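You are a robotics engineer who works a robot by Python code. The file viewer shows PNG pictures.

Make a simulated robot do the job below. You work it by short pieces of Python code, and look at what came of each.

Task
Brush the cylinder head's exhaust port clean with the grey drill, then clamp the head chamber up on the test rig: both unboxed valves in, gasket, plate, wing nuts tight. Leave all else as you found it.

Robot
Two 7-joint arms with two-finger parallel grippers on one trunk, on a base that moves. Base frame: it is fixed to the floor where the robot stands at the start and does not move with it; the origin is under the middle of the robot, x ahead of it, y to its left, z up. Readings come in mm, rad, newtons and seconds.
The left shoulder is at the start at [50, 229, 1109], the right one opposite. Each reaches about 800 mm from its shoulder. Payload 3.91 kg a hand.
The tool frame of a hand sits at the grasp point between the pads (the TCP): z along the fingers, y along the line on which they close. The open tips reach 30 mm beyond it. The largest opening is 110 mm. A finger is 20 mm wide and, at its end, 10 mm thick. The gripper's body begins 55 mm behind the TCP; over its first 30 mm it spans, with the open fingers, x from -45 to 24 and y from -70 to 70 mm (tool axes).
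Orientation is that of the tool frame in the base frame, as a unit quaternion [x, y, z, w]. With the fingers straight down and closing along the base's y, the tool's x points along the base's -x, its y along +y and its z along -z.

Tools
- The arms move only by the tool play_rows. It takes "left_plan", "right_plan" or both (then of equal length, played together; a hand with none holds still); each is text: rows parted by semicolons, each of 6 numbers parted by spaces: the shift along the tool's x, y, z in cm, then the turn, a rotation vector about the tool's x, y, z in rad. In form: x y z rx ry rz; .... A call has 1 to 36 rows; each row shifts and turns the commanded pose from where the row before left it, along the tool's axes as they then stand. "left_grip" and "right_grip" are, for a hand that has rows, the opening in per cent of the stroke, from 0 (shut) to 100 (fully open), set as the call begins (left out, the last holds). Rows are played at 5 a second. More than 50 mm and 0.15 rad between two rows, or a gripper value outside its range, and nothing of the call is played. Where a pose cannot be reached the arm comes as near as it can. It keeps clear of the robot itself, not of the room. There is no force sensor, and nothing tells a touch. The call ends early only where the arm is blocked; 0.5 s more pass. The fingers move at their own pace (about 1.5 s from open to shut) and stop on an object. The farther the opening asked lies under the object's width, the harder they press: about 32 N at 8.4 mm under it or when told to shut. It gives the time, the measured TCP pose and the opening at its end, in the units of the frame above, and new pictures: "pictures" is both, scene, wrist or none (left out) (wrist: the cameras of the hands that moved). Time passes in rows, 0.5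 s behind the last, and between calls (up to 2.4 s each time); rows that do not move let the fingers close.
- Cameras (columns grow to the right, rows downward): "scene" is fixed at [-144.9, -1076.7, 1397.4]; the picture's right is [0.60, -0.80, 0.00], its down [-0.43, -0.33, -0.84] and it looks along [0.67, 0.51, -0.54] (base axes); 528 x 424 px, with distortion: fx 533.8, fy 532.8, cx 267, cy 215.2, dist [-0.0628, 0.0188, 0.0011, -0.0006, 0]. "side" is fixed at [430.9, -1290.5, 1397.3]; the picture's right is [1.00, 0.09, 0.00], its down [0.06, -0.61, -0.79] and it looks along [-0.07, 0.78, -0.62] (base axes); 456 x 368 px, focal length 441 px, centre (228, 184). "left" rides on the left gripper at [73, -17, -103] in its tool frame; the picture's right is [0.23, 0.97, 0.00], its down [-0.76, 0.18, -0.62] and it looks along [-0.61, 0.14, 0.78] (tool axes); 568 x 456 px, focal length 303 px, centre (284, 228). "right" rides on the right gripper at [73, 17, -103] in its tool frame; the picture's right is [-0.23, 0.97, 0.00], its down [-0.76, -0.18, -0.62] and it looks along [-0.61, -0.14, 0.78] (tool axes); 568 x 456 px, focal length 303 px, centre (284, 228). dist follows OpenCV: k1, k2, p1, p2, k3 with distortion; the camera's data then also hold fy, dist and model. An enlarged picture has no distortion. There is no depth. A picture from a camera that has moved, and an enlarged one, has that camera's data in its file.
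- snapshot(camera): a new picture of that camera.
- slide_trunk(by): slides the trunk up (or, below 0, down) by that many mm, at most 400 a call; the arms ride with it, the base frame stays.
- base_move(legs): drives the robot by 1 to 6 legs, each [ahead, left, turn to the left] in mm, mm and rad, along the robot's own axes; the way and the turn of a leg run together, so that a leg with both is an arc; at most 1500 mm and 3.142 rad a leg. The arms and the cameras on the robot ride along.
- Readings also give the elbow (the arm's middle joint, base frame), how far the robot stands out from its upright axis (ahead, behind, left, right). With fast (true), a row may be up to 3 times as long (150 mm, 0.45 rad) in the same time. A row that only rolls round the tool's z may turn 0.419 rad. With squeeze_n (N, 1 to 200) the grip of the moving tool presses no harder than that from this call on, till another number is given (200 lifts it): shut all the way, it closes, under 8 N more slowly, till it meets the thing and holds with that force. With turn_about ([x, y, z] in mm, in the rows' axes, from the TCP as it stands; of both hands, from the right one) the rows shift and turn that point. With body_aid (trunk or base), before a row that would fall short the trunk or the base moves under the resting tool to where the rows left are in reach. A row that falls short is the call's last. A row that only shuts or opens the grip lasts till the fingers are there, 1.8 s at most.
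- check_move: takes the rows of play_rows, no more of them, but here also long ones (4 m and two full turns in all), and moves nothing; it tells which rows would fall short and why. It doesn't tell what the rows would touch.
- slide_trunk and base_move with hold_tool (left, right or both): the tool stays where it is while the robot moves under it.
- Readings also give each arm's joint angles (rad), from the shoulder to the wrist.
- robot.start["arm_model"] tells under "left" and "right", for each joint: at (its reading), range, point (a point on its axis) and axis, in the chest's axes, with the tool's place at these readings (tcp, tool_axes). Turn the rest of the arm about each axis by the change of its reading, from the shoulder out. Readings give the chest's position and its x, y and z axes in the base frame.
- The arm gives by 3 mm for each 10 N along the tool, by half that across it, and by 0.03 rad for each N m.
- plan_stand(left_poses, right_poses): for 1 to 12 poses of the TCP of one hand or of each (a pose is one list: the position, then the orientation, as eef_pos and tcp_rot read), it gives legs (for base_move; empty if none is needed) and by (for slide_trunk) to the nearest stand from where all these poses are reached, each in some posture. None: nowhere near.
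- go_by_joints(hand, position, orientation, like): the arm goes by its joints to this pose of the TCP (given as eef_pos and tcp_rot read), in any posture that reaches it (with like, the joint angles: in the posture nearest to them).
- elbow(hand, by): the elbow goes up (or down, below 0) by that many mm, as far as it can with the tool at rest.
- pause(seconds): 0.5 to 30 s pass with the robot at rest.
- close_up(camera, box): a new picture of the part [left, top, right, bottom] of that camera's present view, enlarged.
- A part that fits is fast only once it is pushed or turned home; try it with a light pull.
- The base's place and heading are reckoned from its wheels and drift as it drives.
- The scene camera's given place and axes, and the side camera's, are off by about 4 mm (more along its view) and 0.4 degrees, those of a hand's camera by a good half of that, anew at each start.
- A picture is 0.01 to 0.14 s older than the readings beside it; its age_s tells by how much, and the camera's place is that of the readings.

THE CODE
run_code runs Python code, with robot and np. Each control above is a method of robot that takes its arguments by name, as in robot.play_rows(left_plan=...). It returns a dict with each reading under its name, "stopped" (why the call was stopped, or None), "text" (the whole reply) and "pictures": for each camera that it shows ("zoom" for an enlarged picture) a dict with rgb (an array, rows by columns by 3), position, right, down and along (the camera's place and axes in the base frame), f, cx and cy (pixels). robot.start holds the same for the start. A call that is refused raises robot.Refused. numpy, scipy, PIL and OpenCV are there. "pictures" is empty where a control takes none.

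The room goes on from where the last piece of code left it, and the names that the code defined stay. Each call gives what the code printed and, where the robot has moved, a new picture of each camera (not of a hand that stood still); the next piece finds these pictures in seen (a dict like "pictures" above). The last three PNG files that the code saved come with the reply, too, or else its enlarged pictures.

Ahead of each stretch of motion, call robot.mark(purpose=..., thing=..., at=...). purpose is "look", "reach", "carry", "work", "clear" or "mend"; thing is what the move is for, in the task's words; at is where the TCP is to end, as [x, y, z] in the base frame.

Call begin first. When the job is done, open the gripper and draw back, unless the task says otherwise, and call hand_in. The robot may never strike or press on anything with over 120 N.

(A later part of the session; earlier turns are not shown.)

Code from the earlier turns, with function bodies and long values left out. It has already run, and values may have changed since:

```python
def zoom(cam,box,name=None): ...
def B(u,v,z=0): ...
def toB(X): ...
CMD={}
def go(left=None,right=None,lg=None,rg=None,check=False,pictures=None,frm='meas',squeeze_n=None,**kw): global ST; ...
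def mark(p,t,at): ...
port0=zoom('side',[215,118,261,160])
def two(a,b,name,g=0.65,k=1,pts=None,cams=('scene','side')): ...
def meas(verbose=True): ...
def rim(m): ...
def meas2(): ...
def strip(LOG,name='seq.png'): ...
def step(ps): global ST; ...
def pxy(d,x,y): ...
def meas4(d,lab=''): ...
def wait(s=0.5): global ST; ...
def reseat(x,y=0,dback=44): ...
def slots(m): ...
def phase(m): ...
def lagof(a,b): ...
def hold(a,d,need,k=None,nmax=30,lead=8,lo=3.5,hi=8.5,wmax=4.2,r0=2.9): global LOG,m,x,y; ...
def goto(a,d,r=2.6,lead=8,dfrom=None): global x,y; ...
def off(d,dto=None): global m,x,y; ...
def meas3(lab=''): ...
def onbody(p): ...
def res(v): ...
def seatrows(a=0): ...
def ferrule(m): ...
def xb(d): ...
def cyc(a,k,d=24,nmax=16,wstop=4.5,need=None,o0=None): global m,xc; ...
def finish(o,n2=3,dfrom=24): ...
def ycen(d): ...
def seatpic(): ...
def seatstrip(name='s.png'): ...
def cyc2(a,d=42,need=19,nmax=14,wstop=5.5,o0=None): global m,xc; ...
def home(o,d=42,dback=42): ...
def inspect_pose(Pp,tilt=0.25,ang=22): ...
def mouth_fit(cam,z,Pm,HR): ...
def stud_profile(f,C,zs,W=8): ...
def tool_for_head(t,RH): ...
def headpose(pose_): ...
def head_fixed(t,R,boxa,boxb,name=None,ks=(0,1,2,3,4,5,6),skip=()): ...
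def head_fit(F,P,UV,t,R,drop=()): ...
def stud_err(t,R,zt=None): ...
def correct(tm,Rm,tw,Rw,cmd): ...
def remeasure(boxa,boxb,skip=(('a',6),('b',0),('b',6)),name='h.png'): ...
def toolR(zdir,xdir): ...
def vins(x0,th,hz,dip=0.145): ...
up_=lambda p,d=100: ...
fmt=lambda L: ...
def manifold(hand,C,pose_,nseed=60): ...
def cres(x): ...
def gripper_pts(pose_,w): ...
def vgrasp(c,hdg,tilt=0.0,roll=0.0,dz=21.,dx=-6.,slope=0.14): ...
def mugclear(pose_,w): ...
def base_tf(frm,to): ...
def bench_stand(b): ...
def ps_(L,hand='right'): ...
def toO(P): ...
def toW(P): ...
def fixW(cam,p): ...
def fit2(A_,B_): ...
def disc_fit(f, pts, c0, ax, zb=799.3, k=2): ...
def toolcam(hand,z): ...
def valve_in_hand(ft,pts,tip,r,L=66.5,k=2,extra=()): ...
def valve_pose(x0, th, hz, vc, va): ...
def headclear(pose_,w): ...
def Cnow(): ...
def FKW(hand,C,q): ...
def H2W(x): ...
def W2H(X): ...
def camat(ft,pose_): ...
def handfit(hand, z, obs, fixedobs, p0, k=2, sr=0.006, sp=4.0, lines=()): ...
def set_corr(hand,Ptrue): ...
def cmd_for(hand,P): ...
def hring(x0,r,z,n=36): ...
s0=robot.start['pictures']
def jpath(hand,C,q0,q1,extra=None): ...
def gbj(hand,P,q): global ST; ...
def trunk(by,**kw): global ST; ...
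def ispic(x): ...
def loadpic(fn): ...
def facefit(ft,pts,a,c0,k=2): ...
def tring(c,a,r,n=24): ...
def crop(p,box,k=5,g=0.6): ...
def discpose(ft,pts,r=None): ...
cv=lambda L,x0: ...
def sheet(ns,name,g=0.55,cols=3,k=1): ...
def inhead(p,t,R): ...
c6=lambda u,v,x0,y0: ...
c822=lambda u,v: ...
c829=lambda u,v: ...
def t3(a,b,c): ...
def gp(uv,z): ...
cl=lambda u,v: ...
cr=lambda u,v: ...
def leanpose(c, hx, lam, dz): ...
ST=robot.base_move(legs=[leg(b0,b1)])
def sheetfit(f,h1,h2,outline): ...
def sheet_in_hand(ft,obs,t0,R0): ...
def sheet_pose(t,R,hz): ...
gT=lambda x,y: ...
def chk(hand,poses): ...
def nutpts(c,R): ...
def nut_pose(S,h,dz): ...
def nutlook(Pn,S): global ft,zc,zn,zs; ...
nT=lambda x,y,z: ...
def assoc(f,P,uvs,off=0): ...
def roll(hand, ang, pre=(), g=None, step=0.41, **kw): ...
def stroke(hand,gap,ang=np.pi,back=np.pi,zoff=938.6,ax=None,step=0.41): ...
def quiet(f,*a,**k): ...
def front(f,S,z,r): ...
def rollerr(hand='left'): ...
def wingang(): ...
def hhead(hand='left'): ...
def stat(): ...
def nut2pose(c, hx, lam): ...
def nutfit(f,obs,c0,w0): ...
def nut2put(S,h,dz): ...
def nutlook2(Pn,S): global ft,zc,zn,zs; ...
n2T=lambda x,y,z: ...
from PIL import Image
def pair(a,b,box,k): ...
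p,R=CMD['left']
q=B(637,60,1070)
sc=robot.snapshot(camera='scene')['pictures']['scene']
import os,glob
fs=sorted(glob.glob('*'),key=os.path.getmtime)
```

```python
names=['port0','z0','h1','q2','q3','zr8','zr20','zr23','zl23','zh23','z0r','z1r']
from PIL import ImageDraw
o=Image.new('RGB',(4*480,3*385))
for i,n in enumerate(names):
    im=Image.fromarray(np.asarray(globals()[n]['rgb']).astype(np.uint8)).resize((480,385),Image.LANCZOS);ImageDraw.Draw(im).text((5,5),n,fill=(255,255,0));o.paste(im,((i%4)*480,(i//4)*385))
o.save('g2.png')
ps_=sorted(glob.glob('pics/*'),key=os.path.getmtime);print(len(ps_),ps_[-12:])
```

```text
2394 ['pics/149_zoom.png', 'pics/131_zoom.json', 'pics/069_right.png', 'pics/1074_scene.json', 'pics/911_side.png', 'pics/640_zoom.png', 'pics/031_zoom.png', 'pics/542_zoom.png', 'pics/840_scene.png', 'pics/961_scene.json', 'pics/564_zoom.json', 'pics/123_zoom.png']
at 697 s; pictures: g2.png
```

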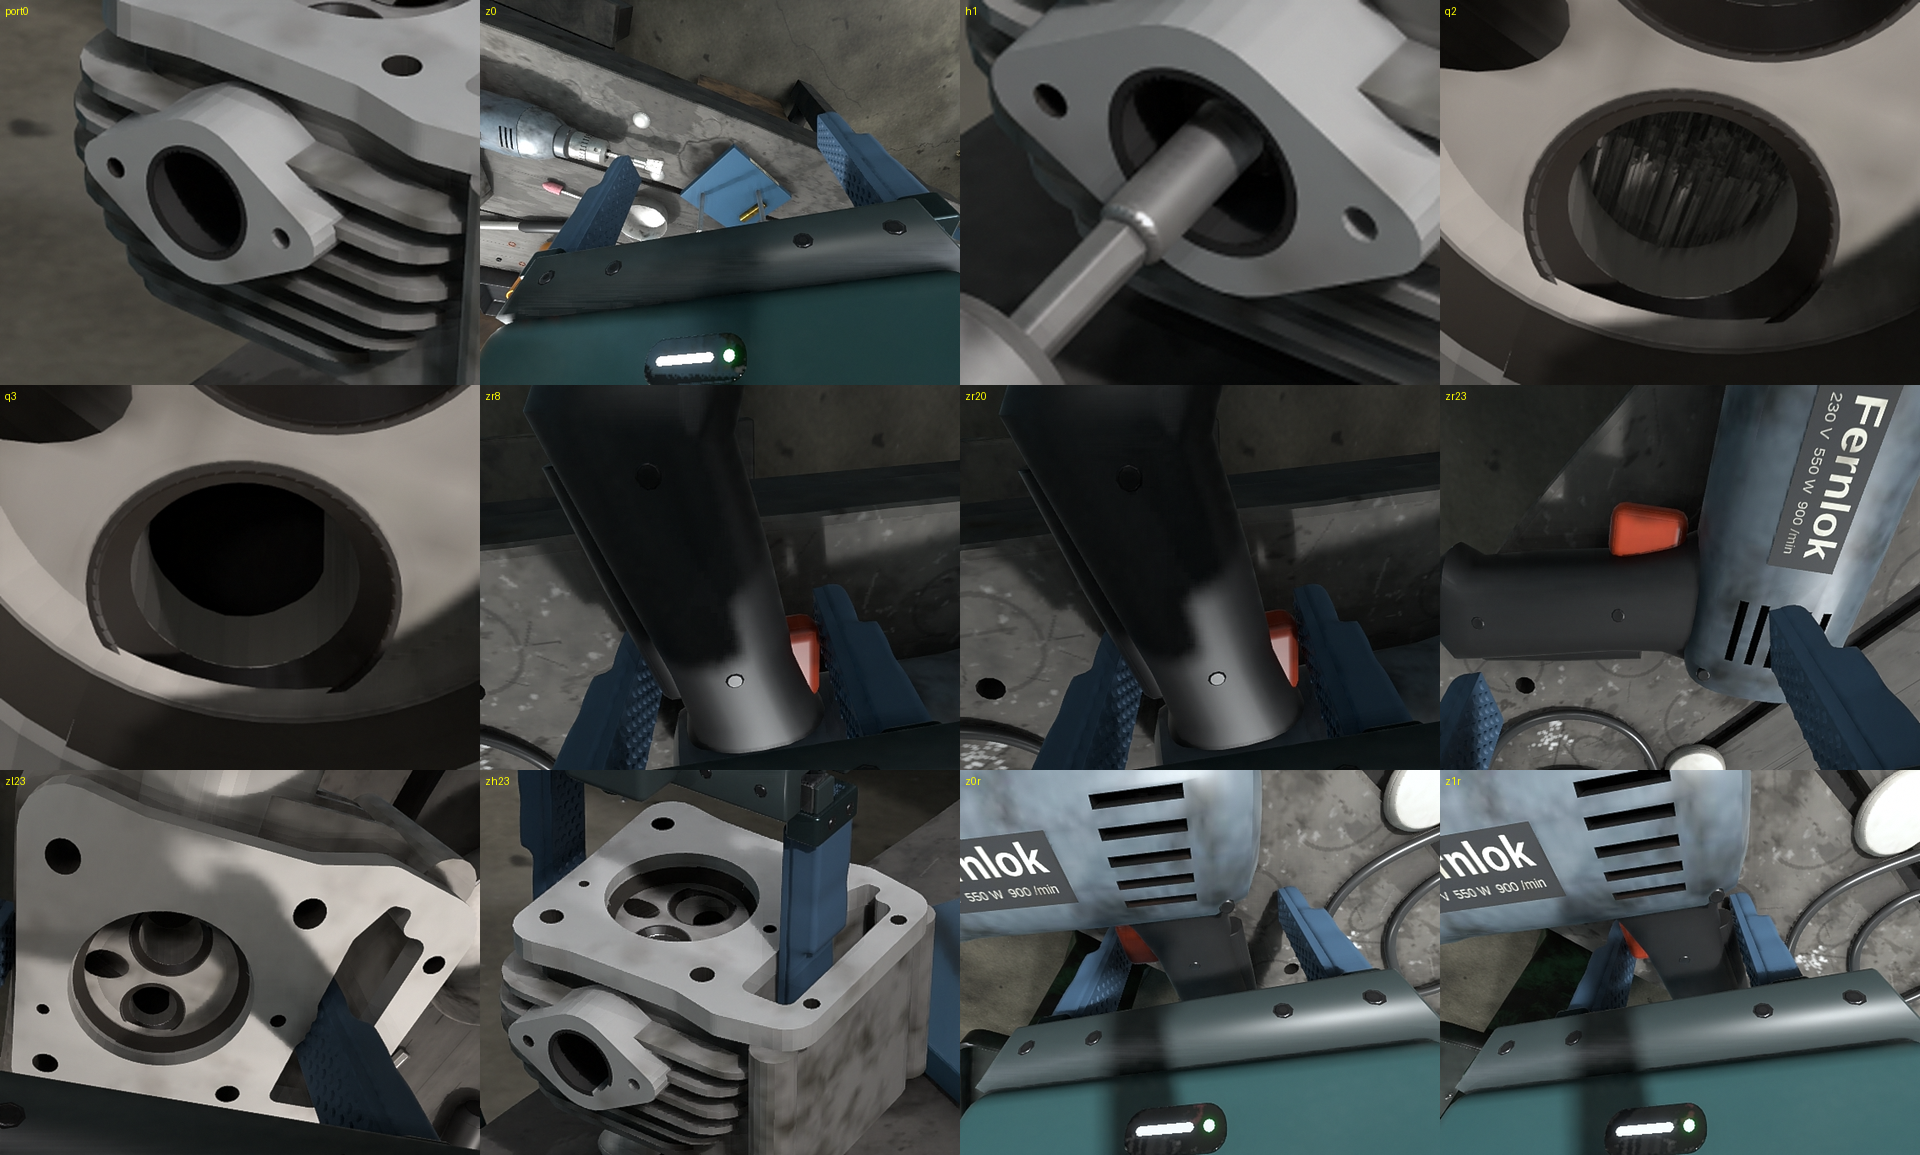

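```python
zp=zoom('side',[300,134,334,161])
o=Image.new('RGB',(1824,736))
o.paste(Image.fromarray(port0['rgb']).resize((912,736),Image.BICUBIC),(0,0));o.paste(Image.fromarray(zp['rgb']).resize((912,736),Image.BICUBIC),(912,0));o.save('g3.png')
```

```text
at 697 s; pictures: g3.png
```

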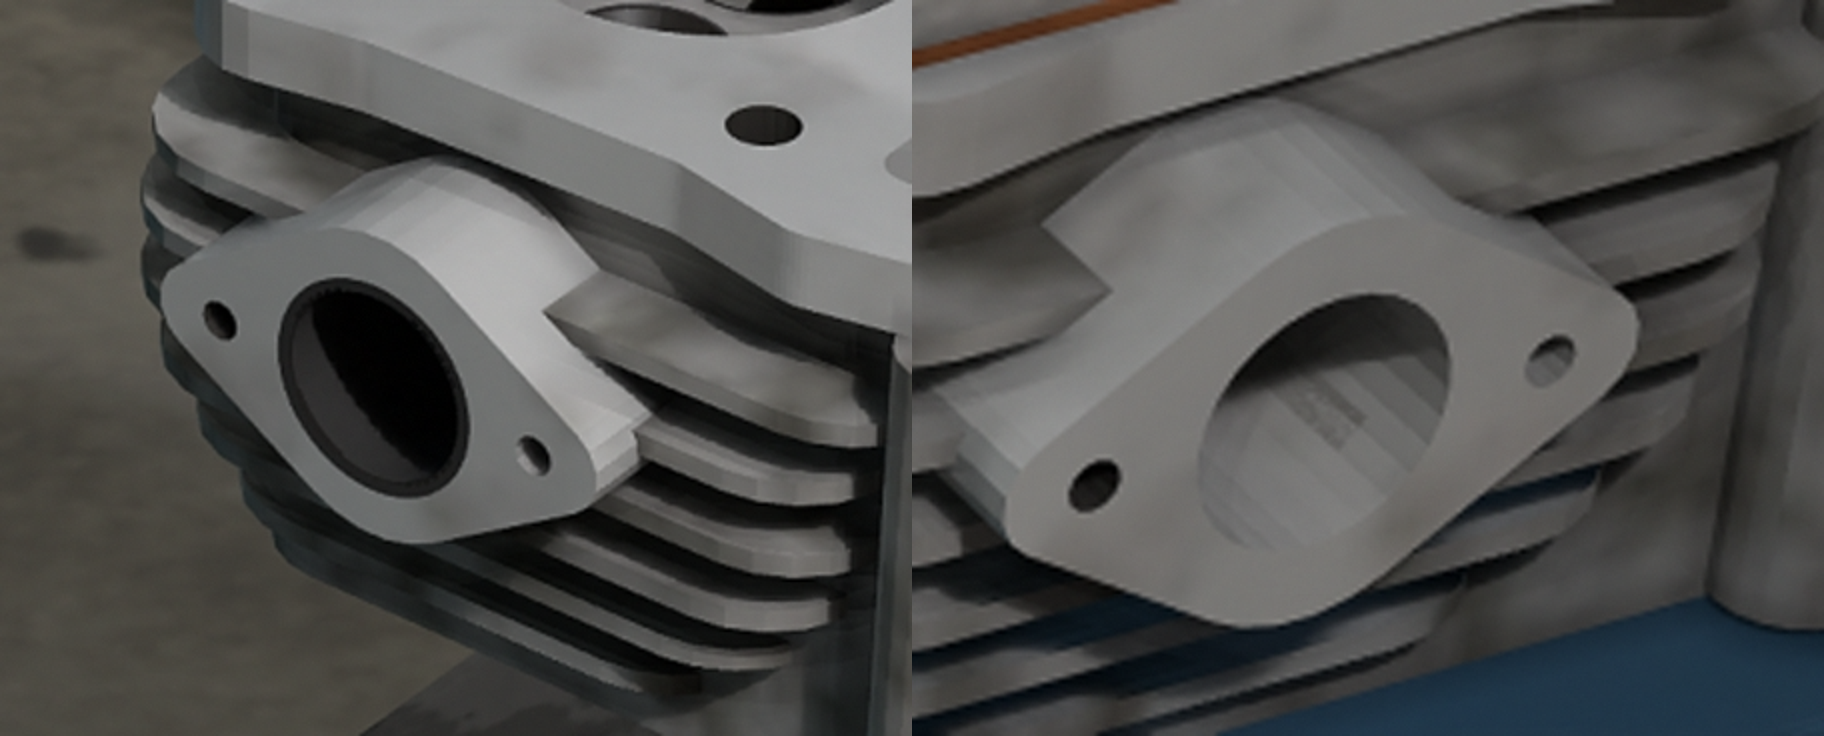

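Request:
hand_in()

```text
Handed in.
```

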